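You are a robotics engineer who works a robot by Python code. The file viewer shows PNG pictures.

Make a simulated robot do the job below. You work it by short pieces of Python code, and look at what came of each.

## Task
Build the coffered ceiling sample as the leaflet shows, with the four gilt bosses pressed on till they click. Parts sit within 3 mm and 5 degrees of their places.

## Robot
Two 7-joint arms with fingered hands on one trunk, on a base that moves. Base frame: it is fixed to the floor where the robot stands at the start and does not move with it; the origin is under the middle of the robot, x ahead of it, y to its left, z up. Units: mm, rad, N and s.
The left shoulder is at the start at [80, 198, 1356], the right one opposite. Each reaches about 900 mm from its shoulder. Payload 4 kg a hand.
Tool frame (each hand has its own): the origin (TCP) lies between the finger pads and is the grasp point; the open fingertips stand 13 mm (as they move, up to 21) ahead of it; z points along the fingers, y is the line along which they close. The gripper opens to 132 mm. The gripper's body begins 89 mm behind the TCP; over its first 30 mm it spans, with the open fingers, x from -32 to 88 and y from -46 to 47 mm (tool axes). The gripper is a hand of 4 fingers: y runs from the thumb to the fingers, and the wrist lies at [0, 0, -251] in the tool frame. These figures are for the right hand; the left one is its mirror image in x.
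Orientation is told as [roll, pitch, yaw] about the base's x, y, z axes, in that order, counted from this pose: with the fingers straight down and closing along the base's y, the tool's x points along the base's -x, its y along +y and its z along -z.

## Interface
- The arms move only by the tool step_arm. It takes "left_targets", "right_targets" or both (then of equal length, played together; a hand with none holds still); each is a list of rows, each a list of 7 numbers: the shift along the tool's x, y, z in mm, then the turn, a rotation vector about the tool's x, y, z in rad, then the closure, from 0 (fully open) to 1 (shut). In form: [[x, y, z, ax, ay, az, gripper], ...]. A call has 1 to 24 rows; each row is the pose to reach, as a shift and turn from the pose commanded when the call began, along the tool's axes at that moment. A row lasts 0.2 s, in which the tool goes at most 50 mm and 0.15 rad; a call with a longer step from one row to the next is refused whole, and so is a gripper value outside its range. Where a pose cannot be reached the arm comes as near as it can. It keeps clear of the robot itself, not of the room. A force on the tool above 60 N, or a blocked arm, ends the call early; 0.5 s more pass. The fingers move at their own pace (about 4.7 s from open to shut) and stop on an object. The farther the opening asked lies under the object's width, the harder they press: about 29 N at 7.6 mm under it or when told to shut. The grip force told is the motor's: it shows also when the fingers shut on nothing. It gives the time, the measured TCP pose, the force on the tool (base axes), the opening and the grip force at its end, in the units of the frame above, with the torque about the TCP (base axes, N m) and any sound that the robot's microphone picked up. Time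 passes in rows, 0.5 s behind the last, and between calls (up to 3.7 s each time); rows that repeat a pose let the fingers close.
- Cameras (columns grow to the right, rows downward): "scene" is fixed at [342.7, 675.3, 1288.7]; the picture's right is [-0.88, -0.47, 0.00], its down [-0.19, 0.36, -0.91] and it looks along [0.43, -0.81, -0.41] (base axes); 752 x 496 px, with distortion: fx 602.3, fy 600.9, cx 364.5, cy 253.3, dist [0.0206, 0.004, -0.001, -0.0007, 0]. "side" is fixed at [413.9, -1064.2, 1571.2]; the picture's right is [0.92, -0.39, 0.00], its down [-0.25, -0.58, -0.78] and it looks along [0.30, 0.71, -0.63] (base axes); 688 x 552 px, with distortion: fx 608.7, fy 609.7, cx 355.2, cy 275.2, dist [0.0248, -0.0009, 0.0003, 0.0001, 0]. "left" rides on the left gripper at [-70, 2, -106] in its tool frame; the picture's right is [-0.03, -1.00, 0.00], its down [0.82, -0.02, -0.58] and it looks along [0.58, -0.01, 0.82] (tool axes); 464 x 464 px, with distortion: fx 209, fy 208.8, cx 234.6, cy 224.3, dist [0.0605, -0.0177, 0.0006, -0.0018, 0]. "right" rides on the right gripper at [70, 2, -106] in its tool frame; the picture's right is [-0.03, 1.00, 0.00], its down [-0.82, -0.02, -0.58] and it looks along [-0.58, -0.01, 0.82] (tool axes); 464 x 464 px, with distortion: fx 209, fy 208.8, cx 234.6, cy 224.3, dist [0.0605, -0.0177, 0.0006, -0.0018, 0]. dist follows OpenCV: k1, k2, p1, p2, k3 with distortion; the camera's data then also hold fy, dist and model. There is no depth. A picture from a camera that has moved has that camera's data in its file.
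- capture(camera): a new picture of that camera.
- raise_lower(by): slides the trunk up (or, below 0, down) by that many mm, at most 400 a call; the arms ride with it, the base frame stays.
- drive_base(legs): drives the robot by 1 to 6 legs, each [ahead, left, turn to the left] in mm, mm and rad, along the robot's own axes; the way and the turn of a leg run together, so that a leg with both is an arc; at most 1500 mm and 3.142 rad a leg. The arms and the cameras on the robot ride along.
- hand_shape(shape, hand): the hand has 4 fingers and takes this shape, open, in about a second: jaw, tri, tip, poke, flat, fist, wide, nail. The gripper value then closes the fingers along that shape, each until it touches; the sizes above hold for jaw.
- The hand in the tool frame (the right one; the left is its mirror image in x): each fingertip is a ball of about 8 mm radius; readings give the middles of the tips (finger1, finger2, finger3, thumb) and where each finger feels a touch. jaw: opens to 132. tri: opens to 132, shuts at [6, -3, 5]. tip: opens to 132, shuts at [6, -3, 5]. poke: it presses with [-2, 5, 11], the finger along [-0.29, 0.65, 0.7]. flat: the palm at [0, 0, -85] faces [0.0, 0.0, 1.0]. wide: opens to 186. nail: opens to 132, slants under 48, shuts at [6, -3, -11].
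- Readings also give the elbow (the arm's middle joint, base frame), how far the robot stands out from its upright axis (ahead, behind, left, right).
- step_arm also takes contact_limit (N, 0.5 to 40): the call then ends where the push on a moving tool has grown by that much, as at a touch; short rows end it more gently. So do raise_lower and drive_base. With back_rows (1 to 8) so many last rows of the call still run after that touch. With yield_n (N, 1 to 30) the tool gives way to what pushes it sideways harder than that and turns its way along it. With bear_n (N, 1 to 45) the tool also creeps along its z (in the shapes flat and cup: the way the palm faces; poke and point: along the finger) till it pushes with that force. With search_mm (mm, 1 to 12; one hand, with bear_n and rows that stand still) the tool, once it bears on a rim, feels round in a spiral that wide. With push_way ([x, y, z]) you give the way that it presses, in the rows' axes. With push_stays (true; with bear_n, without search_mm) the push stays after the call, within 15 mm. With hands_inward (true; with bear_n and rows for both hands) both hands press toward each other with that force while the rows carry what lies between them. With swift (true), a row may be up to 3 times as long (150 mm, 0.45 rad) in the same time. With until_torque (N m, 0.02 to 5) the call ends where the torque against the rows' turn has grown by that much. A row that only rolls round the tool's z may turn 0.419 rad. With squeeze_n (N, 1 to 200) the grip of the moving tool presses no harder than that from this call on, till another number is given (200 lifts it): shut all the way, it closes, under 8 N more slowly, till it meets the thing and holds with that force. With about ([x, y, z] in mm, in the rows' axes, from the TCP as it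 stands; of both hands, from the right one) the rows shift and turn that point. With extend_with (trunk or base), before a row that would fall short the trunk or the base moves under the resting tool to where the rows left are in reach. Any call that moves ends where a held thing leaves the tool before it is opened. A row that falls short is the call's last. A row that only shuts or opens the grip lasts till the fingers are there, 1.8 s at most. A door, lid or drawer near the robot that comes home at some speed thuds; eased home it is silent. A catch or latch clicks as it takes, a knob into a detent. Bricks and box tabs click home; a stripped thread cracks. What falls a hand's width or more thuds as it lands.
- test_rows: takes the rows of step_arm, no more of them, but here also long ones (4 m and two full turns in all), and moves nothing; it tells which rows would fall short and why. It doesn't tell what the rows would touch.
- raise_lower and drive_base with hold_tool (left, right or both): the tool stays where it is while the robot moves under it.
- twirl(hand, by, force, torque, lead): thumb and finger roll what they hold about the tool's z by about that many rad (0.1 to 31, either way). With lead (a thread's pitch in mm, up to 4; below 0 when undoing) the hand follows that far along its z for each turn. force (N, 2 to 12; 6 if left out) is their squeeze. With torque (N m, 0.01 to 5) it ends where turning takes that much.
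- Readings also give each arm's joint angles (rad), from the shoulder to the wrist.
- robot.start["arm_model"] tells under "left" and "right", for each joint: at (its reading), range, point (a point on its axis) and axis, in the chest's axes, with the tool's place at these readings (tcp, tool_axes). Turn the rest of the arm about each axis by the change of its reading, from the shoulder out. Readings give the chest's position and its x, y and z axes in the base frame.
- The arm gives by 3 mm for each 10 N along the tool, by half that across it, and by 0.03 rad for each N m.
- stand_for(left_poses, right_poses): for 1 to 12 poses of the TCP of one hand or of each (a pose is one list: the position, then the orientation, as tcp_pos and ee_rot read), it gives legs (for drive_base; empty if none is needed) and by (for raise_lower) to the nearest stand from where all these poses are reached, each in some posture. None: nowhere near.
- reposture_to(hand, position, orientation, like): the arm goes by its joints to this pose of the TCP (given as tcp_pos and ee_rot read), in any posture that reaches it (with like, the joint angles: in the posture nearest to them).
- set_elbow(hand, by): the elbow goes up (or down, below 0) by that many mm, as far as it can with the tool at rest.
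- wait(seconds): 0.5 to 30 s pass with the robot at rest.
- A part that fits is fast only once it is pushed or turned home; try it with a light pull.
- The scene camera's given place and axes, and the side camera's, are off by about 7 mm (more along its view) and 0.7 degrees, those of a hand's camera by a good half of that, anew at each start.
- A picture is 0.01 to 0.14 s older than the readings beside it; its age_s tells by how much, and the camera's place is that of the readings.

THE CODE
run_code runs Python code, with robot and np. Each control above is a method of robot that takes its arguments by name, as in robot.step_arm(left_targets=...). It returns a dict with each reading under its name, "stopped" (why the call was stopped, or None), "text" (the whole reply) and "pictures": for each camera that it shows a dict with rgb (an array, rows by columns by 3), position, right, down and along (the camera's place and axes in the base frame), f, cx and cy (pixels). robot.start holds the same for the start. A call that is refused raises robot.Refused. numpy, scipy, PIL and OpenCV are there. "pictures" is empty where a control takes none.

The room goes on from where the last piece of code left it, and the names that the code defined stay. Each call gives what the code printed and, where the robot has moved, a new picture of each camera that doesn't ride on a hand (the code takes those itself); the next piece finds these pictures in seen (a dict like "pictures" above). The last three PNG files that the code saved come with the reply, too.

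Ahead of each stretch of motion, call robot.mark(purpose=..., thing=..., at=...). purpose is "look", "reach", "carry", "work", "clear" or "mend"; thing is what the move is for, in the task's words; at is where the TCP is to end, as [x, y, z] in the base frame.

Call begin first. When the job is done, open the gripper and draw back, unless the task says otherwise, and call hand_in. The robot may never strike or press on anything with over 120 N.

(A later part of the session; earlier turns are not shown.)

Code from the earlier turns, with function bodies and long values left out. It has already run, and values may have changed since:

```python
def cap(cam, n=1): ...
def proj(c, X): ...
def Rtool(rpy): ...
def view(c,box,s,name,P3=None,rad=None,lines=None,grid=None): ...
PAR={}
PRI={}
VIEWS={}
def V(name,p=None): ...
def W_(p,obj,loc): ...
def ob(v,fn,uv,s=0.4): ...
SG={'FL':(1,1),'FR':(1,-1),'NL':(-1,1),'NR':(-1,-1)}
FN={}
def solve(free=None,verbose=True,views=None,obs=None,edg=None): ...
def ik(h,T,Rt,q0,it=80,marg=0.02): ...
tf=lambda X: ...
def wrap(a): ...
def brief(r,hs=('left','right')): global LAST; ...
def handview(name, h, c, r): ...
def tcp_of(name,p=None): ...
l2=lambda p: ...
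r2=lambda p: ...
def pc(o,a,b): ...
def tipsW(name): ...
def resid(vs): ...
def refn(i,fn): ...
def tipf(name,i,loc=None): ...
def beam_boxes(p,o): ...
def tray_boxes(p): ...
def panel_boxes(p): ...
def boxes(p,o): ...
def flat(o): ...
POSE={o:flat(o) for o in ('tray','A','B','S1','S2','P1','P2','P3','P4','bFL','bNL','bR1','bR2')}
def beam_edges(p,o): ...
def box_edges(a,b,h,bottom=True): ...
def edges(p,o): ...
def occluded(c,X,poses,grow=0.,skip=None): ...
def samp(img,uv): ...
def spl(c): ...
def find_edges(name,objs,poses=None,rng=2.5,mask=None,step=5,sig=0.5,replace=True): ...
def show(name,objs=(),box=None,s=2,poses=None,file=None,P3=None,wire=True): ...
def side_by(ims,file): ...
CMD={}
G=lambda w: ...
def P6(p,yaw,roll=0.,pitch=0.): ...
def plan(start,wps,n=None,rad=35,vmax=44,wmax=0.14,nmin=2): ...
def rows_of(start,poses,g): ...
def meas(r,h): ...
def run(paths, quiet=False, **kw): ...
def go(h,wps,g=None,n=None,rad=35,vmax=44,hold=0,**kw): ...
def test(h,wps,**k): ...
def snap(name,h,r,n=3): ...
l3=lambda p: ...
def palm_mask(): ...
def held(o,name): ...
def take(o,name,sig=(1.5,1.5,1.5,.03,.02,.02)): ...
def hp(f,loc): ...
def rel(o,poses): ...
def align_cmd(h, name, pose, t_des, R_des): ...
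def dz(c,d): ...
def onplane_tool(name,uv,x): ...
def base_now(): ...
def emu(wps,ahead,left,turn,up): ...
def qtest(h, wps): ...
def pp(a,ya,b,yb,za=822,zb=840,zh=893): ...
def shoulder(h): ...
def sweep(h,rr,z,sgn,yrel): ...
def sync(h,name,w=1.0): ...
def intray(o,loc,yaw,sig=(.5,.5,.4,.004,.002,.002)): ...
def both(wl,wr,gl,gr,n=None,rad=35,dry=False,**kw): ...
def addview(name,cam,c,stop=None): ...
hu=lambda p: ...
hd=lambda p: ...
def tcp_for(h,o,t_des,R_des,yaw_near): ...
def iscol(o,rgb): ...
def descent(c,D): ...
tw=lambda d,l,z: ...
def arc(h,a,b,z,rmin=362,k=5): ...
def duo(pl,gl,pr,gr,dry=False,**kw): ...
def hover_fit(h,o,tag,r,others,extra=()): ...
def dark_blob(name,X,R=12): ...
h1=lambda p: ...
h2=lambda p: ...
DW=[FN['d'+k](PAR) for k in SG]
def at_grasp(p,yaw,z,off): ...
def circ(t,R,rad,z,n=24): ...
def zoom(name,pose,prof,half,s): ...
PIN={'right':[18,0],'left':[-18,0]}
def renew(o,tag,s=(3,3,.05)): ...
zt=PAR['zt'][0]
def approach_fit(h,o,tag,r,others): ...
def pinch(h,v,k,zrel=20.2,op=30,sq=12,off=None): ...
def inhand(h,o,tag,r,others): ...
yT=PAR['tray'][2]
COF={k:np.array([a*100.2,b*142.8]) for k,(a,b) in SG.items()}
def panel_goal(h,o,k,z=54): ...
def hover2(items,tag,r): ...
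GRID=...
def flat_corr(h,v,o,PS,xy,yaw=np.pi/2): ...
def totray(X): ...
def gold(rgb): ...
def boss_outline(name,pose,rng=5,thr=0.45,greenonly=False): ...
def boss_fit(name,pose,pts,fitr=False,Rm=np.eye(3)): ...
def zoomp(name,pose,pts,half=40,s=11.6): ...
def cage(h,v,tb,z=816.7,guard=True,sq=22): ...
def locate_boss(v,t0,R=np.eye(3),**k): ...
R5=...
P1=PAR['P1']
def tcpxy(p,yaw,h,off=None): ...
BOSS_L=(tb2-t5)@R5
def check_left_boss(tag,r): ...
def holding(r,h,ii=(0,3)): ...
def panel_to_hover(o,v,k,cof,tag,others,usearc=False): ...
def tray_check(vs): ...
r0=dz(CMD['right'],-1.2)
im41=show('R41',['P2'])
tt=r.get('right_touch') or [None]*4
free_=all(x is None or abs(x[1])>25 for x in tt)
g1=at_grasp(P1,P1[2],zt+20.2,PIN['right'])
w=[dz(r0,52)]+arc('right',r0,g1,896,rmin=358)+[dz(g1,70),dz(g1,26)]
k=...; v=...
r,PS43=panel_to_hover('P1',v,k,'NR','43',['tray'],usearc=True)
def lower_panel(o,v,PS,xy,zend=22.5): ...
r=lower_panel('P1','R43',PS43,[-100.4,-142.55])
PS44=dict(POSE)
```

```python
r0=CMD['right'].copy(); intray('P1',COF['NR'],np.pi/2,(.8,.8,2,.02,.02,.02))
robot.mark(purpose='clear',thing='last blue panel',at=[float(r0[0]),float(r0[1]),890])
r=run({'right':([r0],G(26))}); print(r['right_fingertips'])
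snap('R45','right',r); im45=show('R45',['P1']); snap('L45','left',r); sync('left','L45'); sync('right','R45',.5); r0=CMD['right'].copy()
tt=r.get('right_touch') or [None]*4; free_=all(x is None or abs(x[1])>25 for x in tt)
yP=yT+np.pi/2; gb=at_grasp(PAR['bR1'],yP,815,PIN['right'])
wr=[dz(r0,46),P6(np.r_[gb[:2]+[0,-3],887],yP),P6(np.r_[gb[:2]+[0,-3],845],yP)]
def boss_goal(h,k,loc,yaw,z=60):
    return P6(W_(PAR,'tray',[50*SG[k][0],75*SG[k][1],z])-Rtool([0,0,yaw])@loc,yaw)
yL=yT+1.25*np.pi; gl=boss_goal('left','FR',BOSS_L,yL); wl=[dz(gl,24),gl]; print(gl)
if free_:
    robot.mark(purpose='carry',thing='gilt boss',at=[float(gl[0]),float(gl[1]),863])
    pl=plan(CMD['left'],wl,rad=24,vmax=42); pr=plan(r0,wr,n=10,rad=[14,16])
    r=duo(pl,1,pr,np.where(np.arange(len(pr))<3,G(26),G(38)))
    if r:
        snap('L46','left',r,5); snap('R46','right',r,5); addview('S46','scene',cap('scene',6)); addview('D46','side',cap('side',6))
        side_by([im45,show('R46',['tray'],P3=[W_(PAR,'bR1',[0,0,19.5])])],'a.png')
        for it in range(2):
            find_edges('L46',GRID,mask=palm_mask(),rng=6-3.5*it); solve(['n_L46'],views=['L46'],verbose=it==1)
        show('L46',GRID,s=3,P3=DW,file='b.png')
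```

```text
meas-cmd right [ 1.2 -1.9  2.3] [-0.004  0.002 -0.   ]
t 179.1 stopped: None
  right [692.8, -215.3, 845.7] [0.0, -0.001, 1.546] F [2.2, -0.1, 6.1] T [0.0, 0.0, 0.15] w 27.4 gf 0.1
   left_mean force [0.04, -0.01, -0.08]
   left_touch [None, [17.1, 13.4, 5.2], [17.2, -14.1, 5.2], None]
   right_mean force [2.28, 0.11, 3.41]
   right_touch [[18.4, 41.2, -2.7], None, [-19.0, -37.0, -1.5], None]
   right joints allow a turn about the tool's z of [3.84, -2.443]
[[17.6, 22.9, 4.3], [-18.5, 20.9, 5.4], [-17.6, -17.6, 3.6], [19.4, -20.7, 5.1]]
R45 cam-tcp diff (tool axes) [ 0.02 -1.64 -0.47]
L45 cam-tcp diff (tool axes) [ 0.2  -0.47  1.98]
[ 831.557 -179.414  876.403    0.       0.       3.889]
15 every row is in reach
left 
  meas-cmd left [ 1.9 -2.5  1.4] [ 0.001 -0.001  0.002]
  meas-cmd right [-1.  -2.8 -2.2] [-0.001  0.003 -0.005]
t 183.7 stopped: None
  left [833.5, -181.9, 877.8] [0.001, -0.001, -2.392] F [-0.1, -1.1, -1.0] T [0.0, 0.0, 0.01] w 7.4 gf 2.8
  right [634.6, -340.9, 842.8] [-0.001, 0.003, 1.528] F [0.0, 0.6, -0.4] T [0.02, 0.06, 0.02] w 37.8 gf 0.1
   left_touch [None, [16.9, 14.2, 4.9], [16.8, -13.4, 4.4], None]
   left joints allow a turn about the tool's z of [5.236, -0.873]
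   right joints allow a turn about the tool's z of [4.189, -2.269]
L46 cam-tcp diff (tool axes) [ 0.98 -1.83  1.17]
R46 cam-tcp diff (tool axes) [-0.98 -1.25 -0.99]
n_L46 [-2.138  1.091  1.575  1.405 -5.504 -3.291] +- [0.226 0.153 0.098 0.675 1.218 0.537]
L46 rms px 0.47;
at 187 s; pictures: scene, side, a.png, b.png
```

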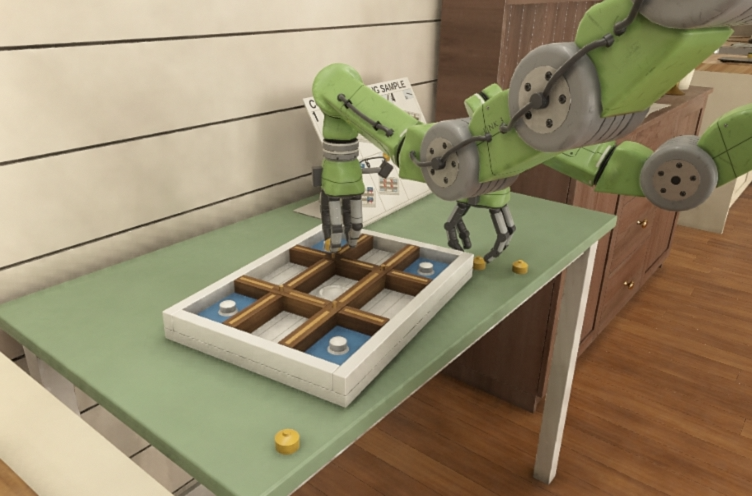

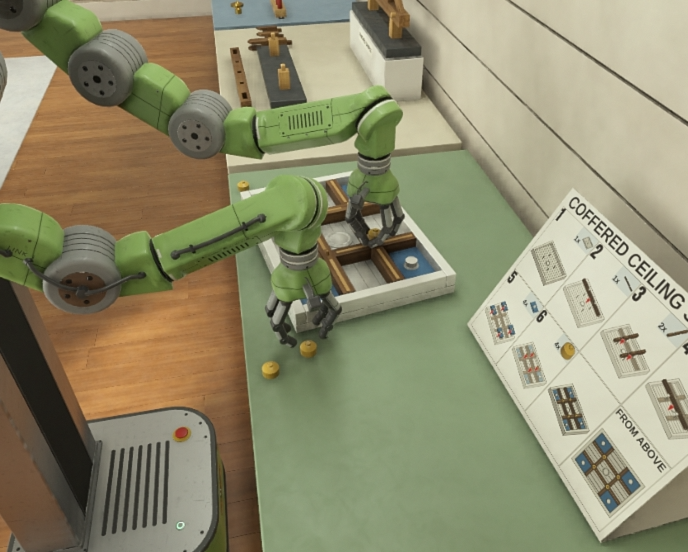

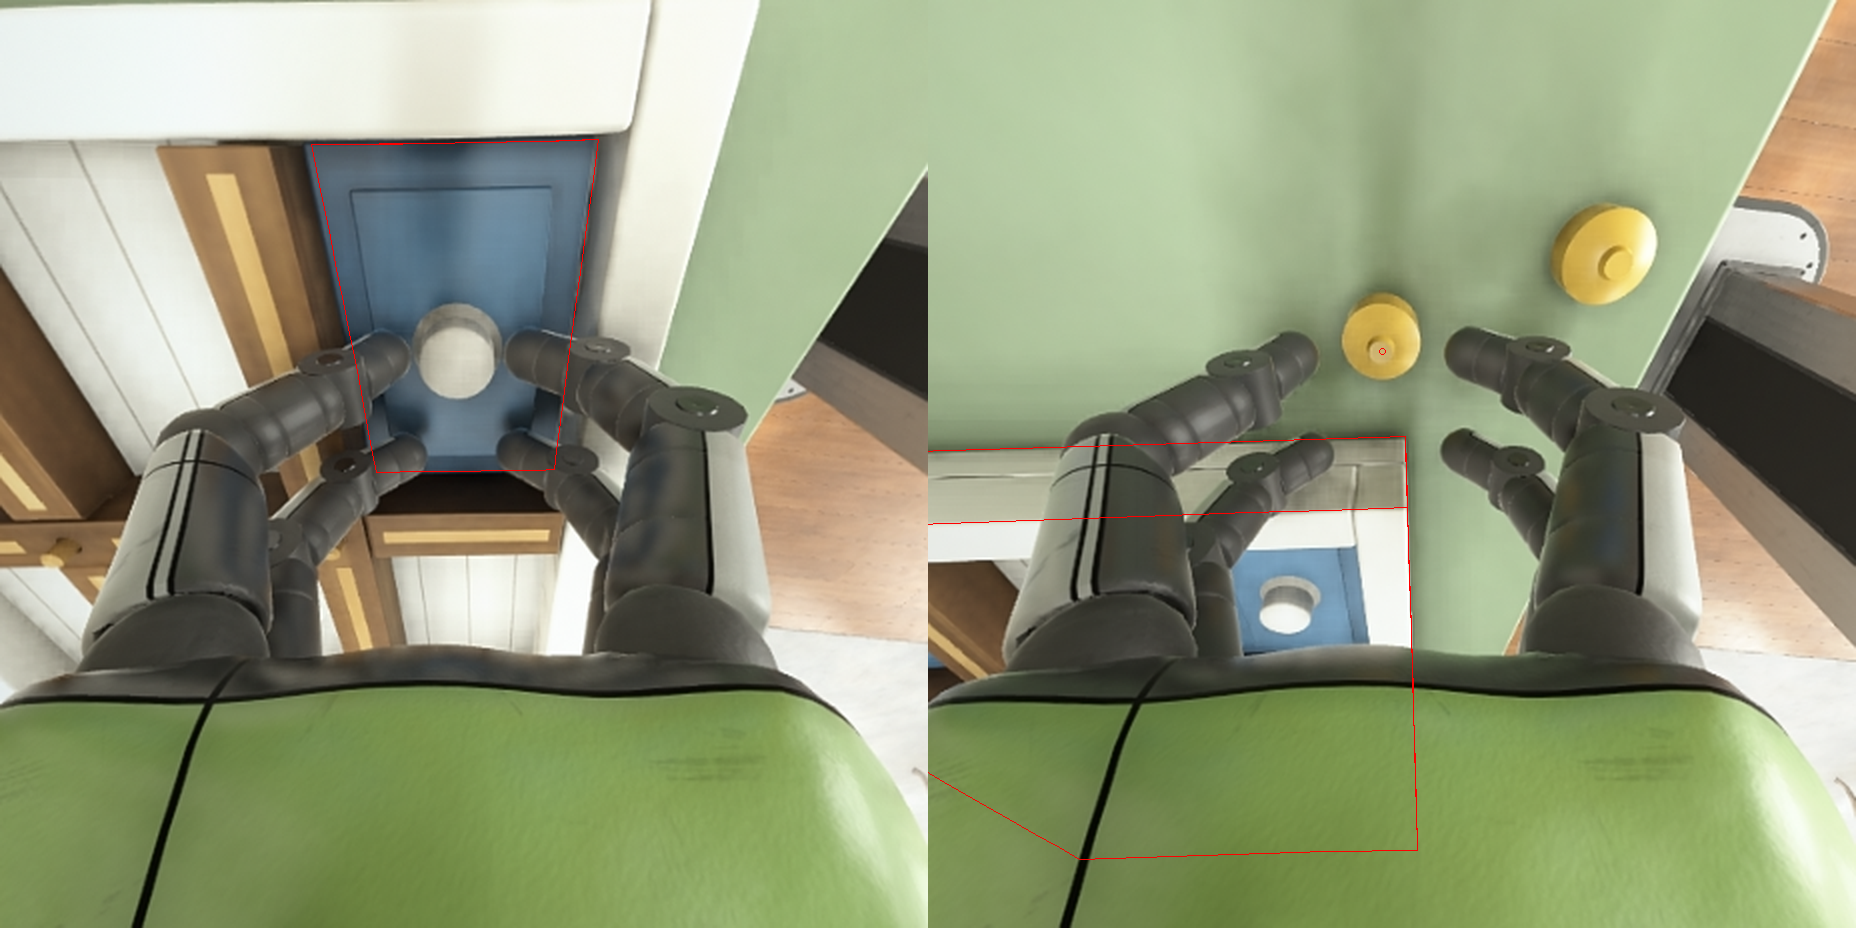

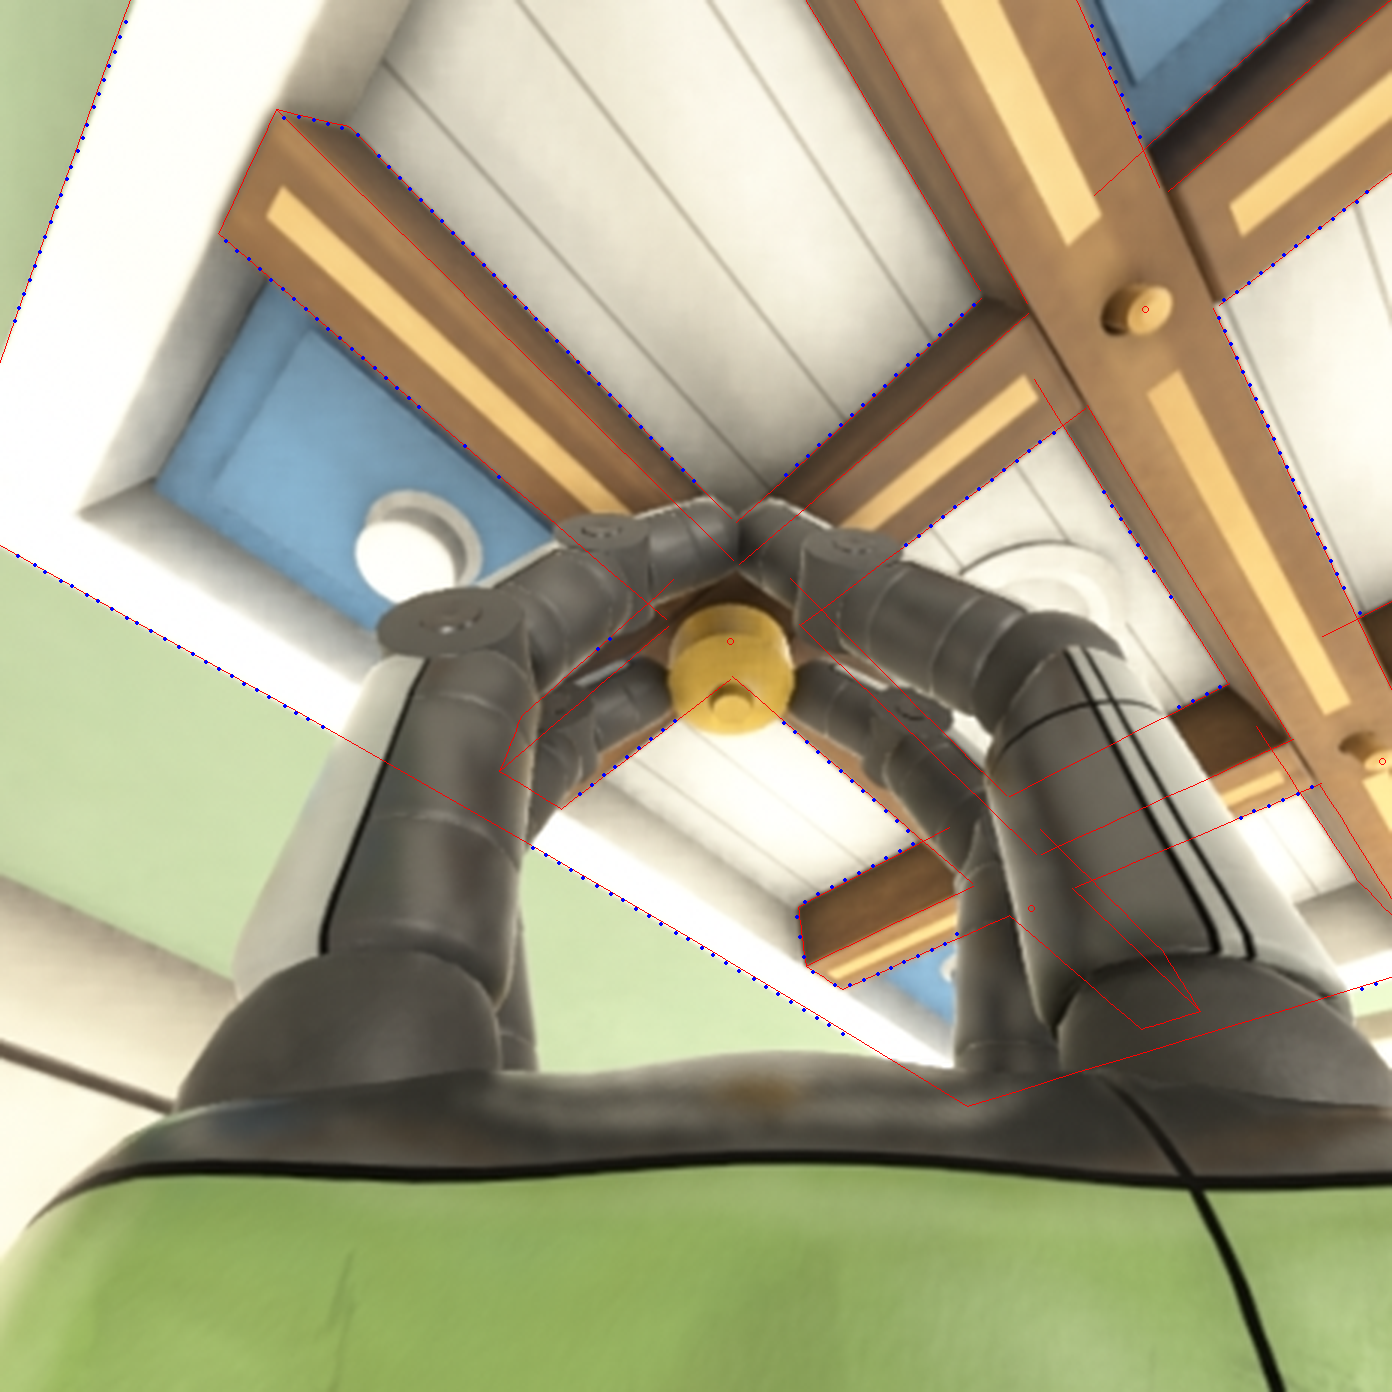

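```python
ob('L46',FN['dNR'],l3((1151,310)),.4); ob('L46',FN['dNL'],l3((1384,762)),.6)
for o in ('A','B','S1','S2'): PRI['i_'+o]=(np.array([0,0,.3,0,0,0]),np.array([.6,.6,.15,.002,.001,.003]))
IB=['i_A','i_B','i_S1','i_S2']
find_edges('L46',GRID,mask=palm_mask(),rng=3); _=solve(['n_L46']+IB,views=['L46']); resid(['L46'])
t,Rt=tcp_of('L46'); Rb=Rt@R5.T
q=boss_outline('L46',(t+Rt@BOSS_L,Rb),3); tb=boss_fit('L46',(t+Rt@BOSS_L,Rb),q); print('in tool',(tb-t)@Rt,BOSS_L,'in tray',totray(tb))
def zoomd(v,tb,k,half,s):
    c=V(v); u=proj(c,tb)[0].round().astype(int); d=FN['d'+k](PAR); I=np.eye(3)
    return view(c,(u[0]-half,u[1]-half,u[0]+half,u[1]+half),s,'/tmp/_v.jpg',lines=[circ(tb,I,14,0),circ(tb,I,14,12),circ(d,I,3,0),circ(d,I,3,-9)])
side_by([zoomp('L46',(tb,Rb),q,40,8),zoomd('S46',tb,'FR',20,16),zoomd('D46',tb,'FR',20,16)],'a.png')
```

```text
n_L46 [-0.701  0.419  1.367  0.914 -0.584  0.033] +- [0.307 0.23  0.168 0.894 1.331 0.986]
i_A [ 0.022  0.563  0.3    0.    -0.    -0.001] +- [0.237 0.261 0.147 0.002 0.001 0.001]
i_B [ 0.381 -0.     0.316 -0.     0.    -0.   ] +- [0.183 0.6   0.148 0.002 0.001 0.001]
i_S1 [-0.285 -0.517  0.298  0.     0.    -0.002] +- [0.382 0.337 0.142 0.002 0.001 0.002]
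i_S2 [-0.001  0.548  0.327 -0.     0.     0.001] +- [0.6   0.187 0.148 0.002 0.001 0.002]
L46 rms px 0.21; 
194 L46 [ 743. -165.  857.] [383.3 103. ] [0.2 0.1]
195 L46 [749. -15. 857.] [461.  253.7] [0.1 0.5]
L46 shift [-0.35 -0.16] n 39 rms 0.85
in tool [15.543  0.042 14.737] [15.907  0.169 14.737] in tray [ 50.711 -76.077  62.253]
at 187 s; pictures: a.png
```

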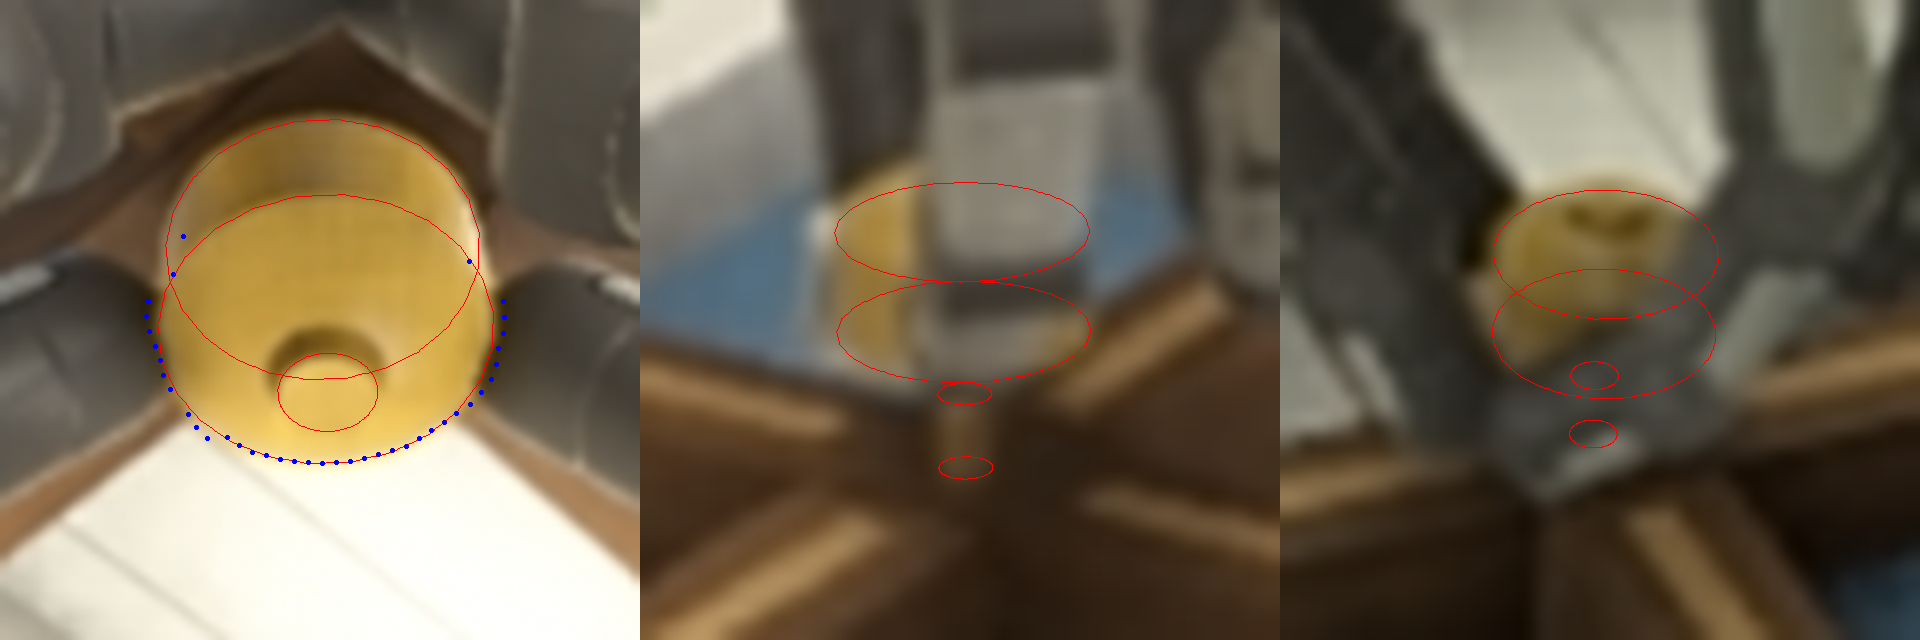

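```python
import inspect
from PIL import Image
ims=[Image.fromarray(cap(c,2)['rgb']) for c in ('left','right')]
side_by([i.resize((928,928),Image.LANCZOS) for i in ims],'/tmp/a.png')
Image.fromarray(cap('scene',3)['rgb']).resize((1504,992),Image.LANCZOS).save('/tmp/b.png')
Image.fromarray(cap('side',3)['rgb']).resize((1376,1104),Image.LANCZOS).save('/tmp/c.png')
print(tb,totray(tb),tcp_of('L46')[0])
```

```text
[ 844.006 -169.826  863.918] [ 50.711 -76.077  62.253] [ 832.594 -180.378  878.655]
at 191 s; pictures: a.png, b.png, c.png
```

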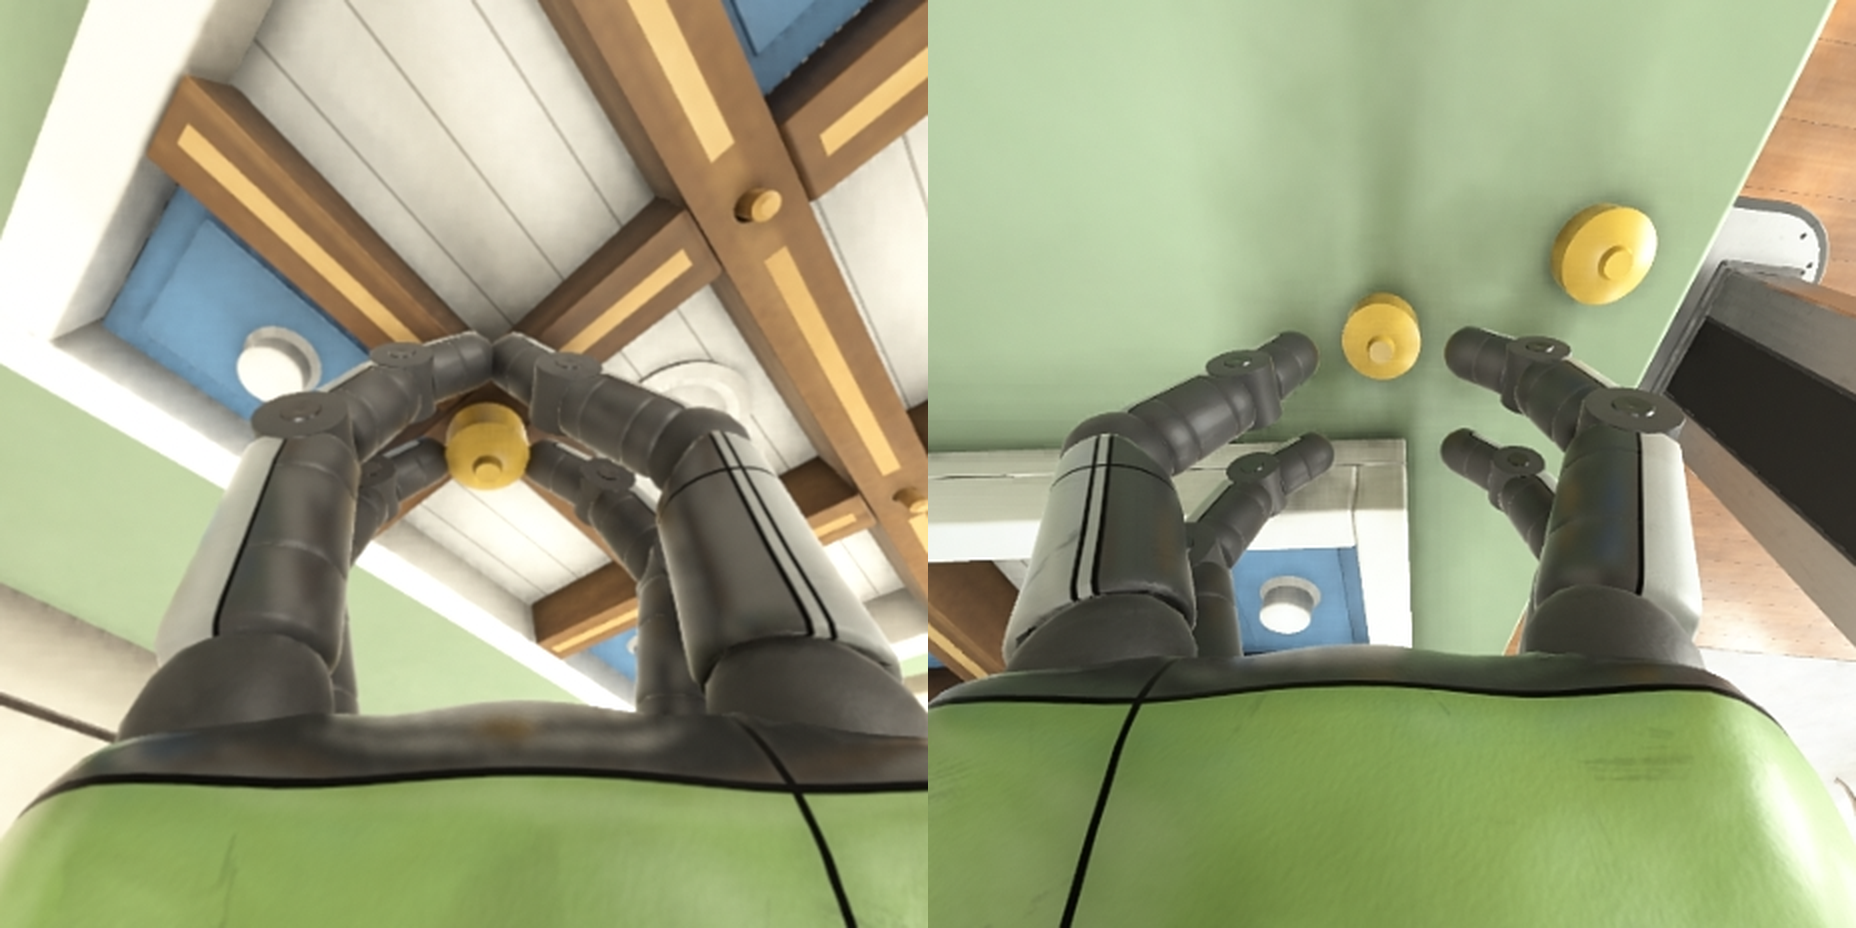

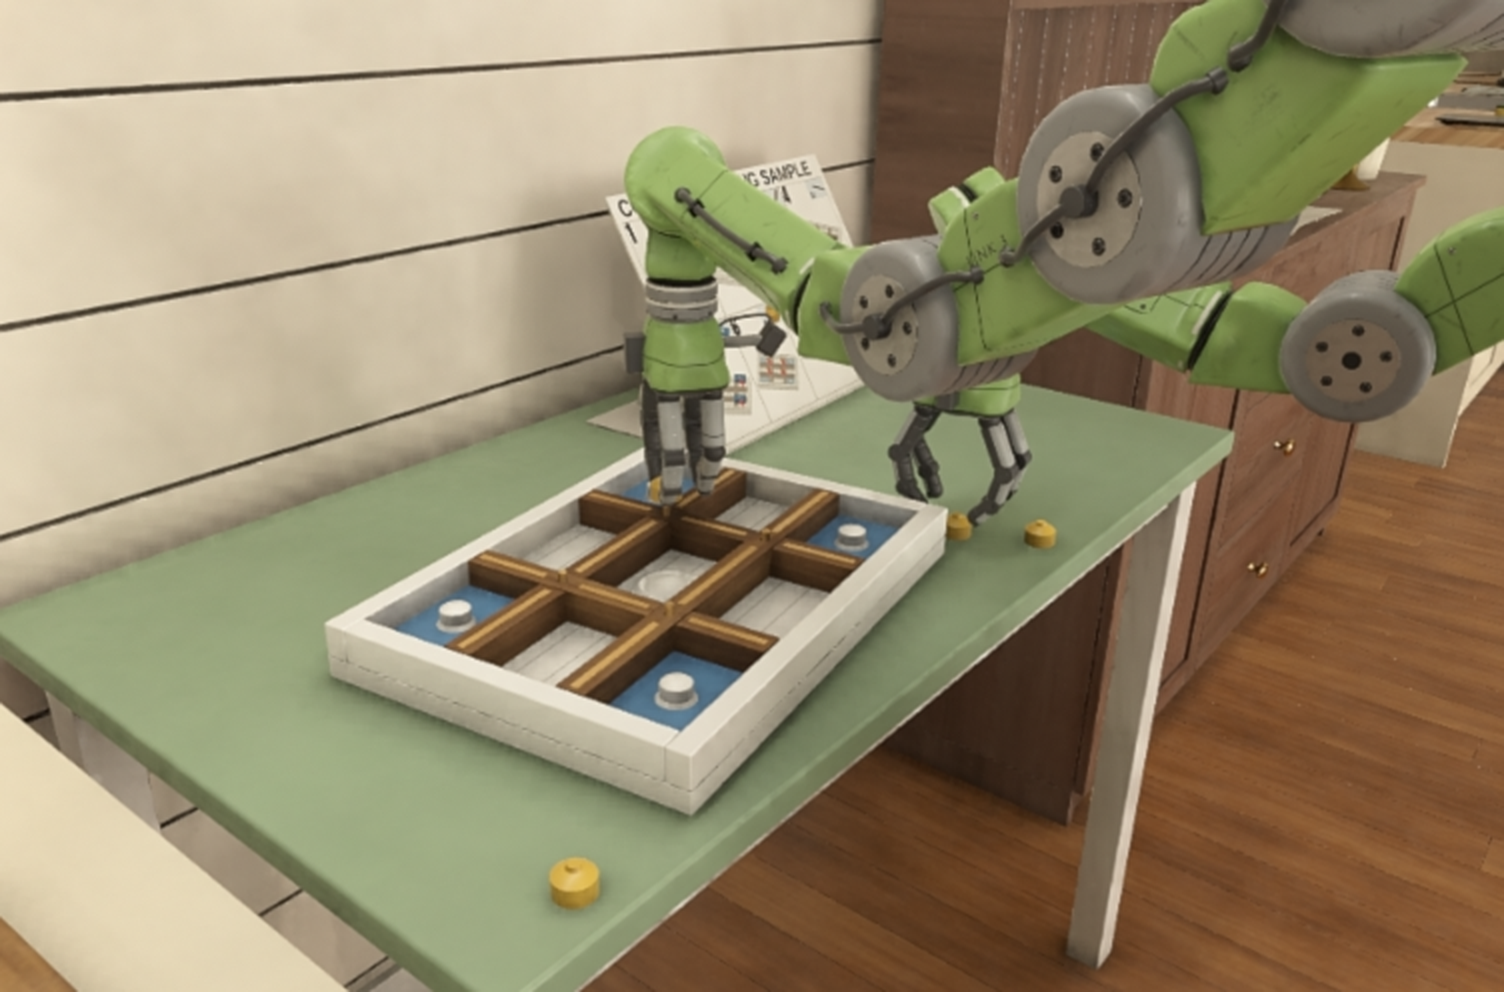

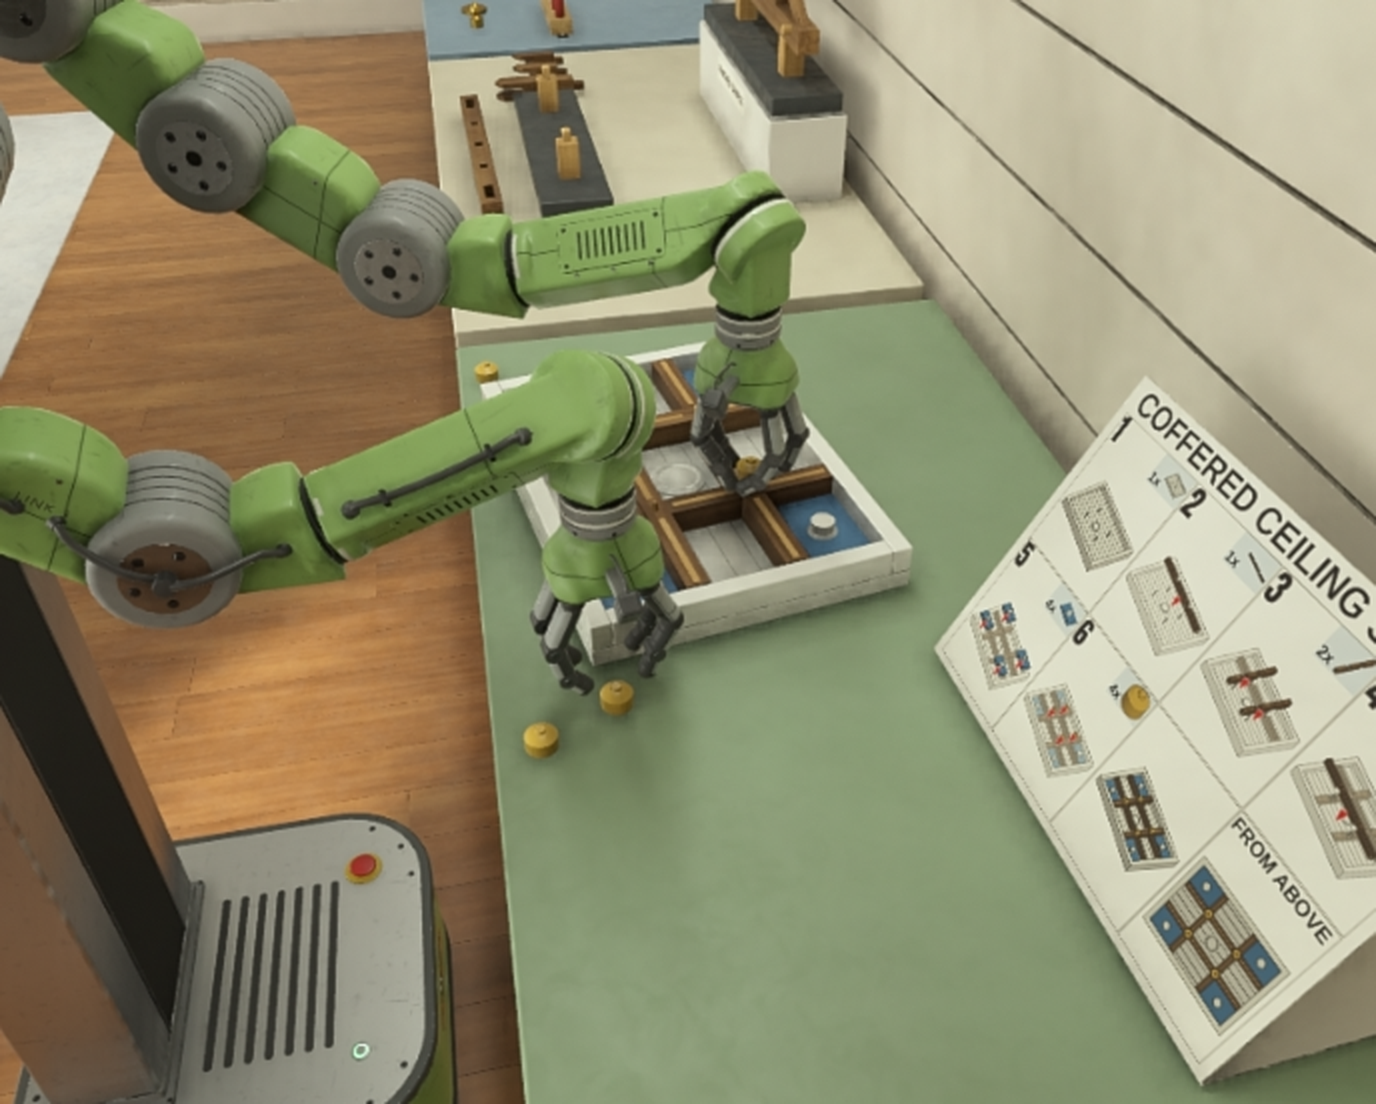

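```python
sync('left','L46')
d=FN['dFR'](PAR); c=CMD['left'].copy(); c[:2]+=d[:2]-tb[:2]
print(CMD['left'],c)
D=15.6
robot.mark(purpose='carry',thing='gilt boss',at=list(map(float,dz(c,-D)[:3])))
ps=[dz(c,-x) for x in (1,2.5,4.5,6.5,8,9.5,11,12.5,14,D)]
r=run({'left':(ps,1.0)},contact_limit=2.5)
print(r['text'])
snap('L47','left',r)
Image.fromarray(VIEWS['L47'][1]['rgb']).crop((164,140,324,300)).resize((960,960),Image.LANCZOS).save('/tmp/a.png')
```

```text
[ 832.594 -180.378  878.655    0.001    0.       3.891] [ 831.923 -179.275  878.655    0.001    0.       3.891]
  meas-cmd left [-0.6 -0.1 -1.1] [ 0.002  0.001 -0.001]
t 193.8 stopped: stopped in row 10 (left hand): the force on the tool changed by as much as was asked; the commanded pose now lies on the row's line, as far along as the tool got
  left [831.3, -179.4, 862.0] [0.003, 0.001, -2.393] F [1.1, 0.0, 0.6] T [0.01, 0.0, -0.04] w 7.6 gf 3.0
   left_touch [None, [16.4, 13.9, 4.6], [16.3, -13.4, 4.0], None]
   left joints allow a turn about the tool's z of [5.061, -0.873]
   stopped in row 10 (left hand) the force on the tool changed by as much as was asked; the commanded pose now lies on the row's line, as far along as the tool got
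time_s: 193.8
left_tcp_pos: [831.3, -179.4, 862.0]
left_ee_rot: [0.003, 0.001, -2.393]
left_wrist_force: [1.1, 0.0, 0.6]
left_wrist_torque: [0.01, 0.0, -0.04]
left_gripper_width: 7.6
left_gripper_force: 3.0
left_shape: jaw
left_fingertips: [[-18.6, 6.6, 5.1], [18.0, 20.9, 4.7], [18.0, -19.6, 5.1], [-18.7, -7.6, 4.9]]
left_touch: [-, [16.4, 13.9, 4.6], [16.3, -13.4, 4.0], -]
left_joint angles: [-0.304, 0.737, 0.016, 1.002, 2.379, 2.18, 2.053]
left_elbow: [562.7, -34.0, 1093.6]
right_tcp_pos: [634.9, -341.0, 842.6]
right_ee_rot: [-0.001, 0.003, 1.528]
right_wrist_force: [0.2, -0.2, 0.1]
right_wrist_torque: [-0.04, -0.03, 0.0]
right_gripper_width: 37.8
right_gripper_force: 0.1
right_shape: tri
right_fingertips: [[17.3, 26.4, 4.6], [-17.7, 27.2, 5.0], [-18.0, -26.9, 4.8], [18.5, -27.4, 4.6]]
right_joint angles: [-0.086, -0.339, 0.951, 1.246, 2.255, 2.36, -0.948]
right_elbow: [329.9, -307.5, 1041.9]
left joints allow a turn about the tool's z of: [5.061, -0.873]
trunk travel left (down, up): [-727.0, 113.0]
robot x, y, heading: [220.3, -89.5, -0.192]
stands out: [683.0, 275.0, 282.0, 275.0]
chest position: [223.1, -90.0, 1317.0]
chest axes: [[0.9815, -0.1916, -0.0027], [0.1916, 0.9815, 0.0003], [0.0026, -0.0008, 1.0]]
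stopped in row 10 (left hand): the force on the tool changed by as much as was asked; the commanded pose now lies on the row's line, as far along as the tool got
L47 cam-tcp diff (tool axes) [ 0.17 -0.59 -0.57]
at 194 s; pictures: scene, side, a.png
```

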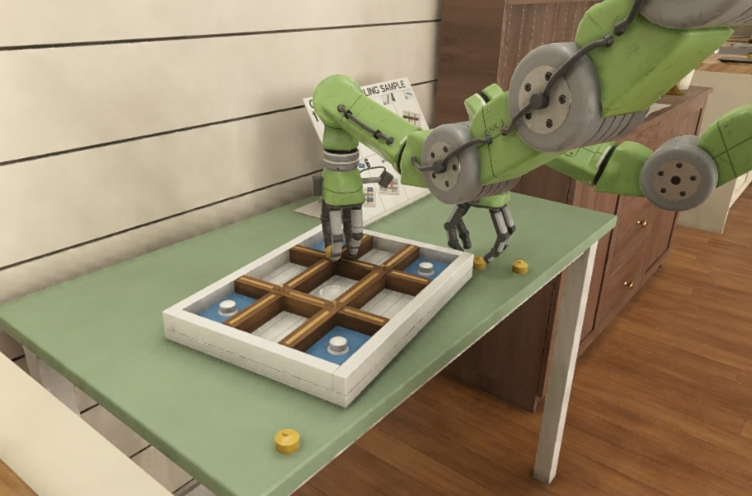

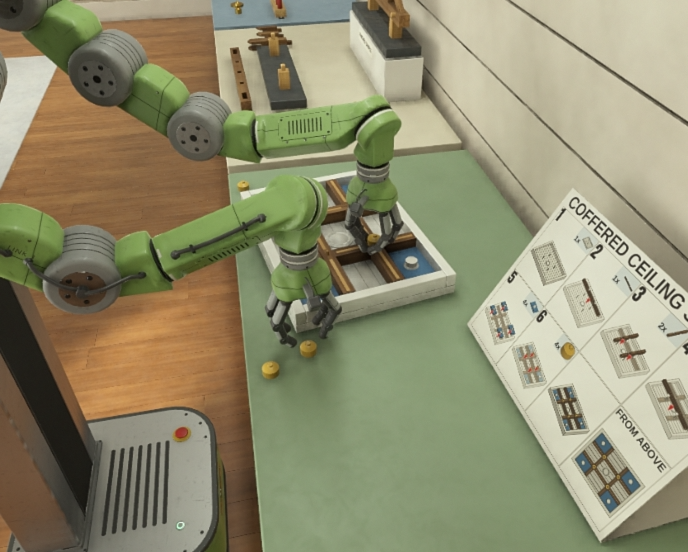

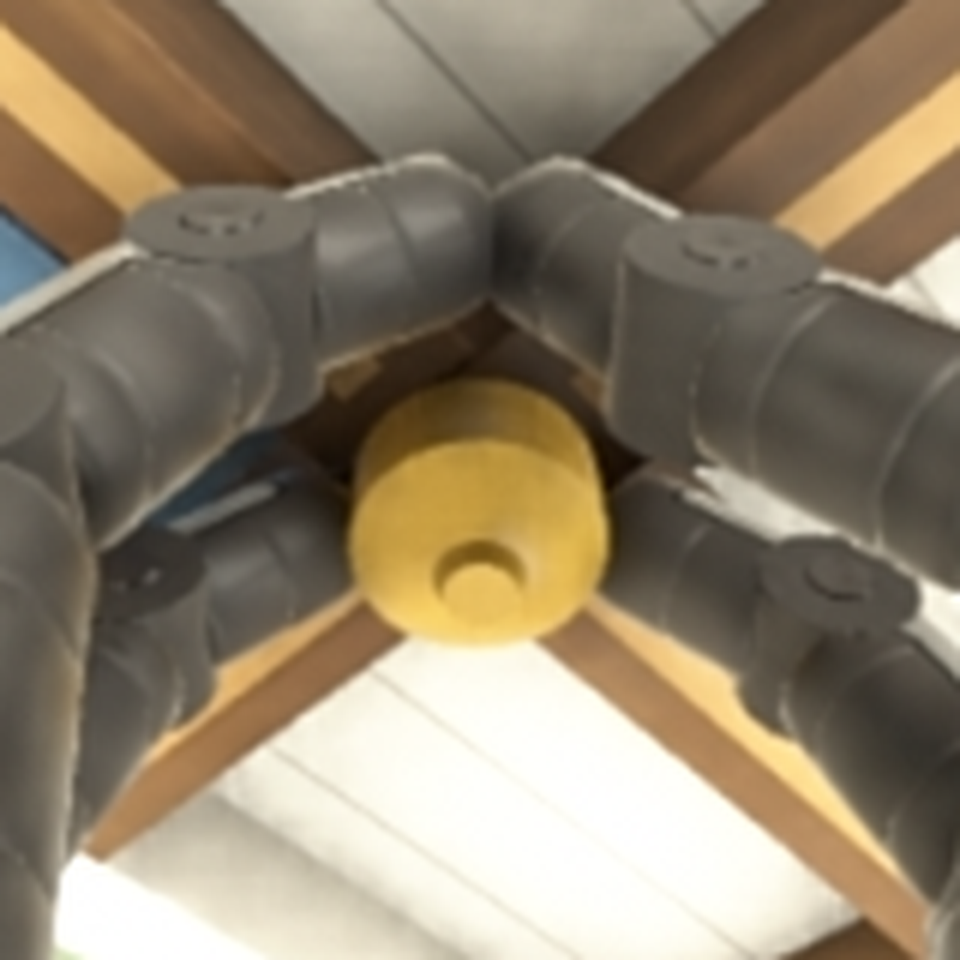

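```python
def fitview(v):
    for rng in (5,2.5):
        find_edges(v,GRID,mask=palm_mask(),rng=rng); solve(['n_'+v],views=[v],verbose=(rng==2.5))
fitview('L47')
t,Rt=tcp_of('L47'); print('tcp',t,totray(t))
tb,im=locate_boss('L47',t+Rt@np.array([15.5,0.04,14.7])); print(totray(tb))
a=[Image.fromarray(VIEWS[v][1]['rgb']).crop((204,186,284,266)).resize((640,640),Image.LANCZOS) for v in ('L46','L47')]
side_by(a+[im.resize((640,640))],'/tmp/a.png')
show('L47',GRID,None,2,P3=DW,file='/tmp/b.png')
addview('sc47','scene',cap('scene',6)); addview('si47','side',cap('side',6))
side_by([zoomd('sc47',tb,'FR',28,14),zoomd('si47',tb,'FR',28,14)],'/tmp/c.png')
```

```text
n_L47 [ 0.345 -0.258  0.075 -0.554 -1.85  -2.536] +- [0.169 0.137 0.084 0.653 0.978 0.489]
L47 rms px 0.35; 
tcp [ 831.824 -179.571  862.424] [ 38.905 -86.275  60.758]
L47 shift [-0.8   1.83] n 45 rms 3.13
L47 shift [0.12 0.29] n 44 rms 2.14
L47 shift [-0.06  0.19] n 36 rms 1.49
boss [ 842.565 -166.794  847.755] in tool [16.532 -2.161 14.692]
[ 49.157 -73.102  46.089]
at 198 s; pictures: a.png, b.png, c.png
```

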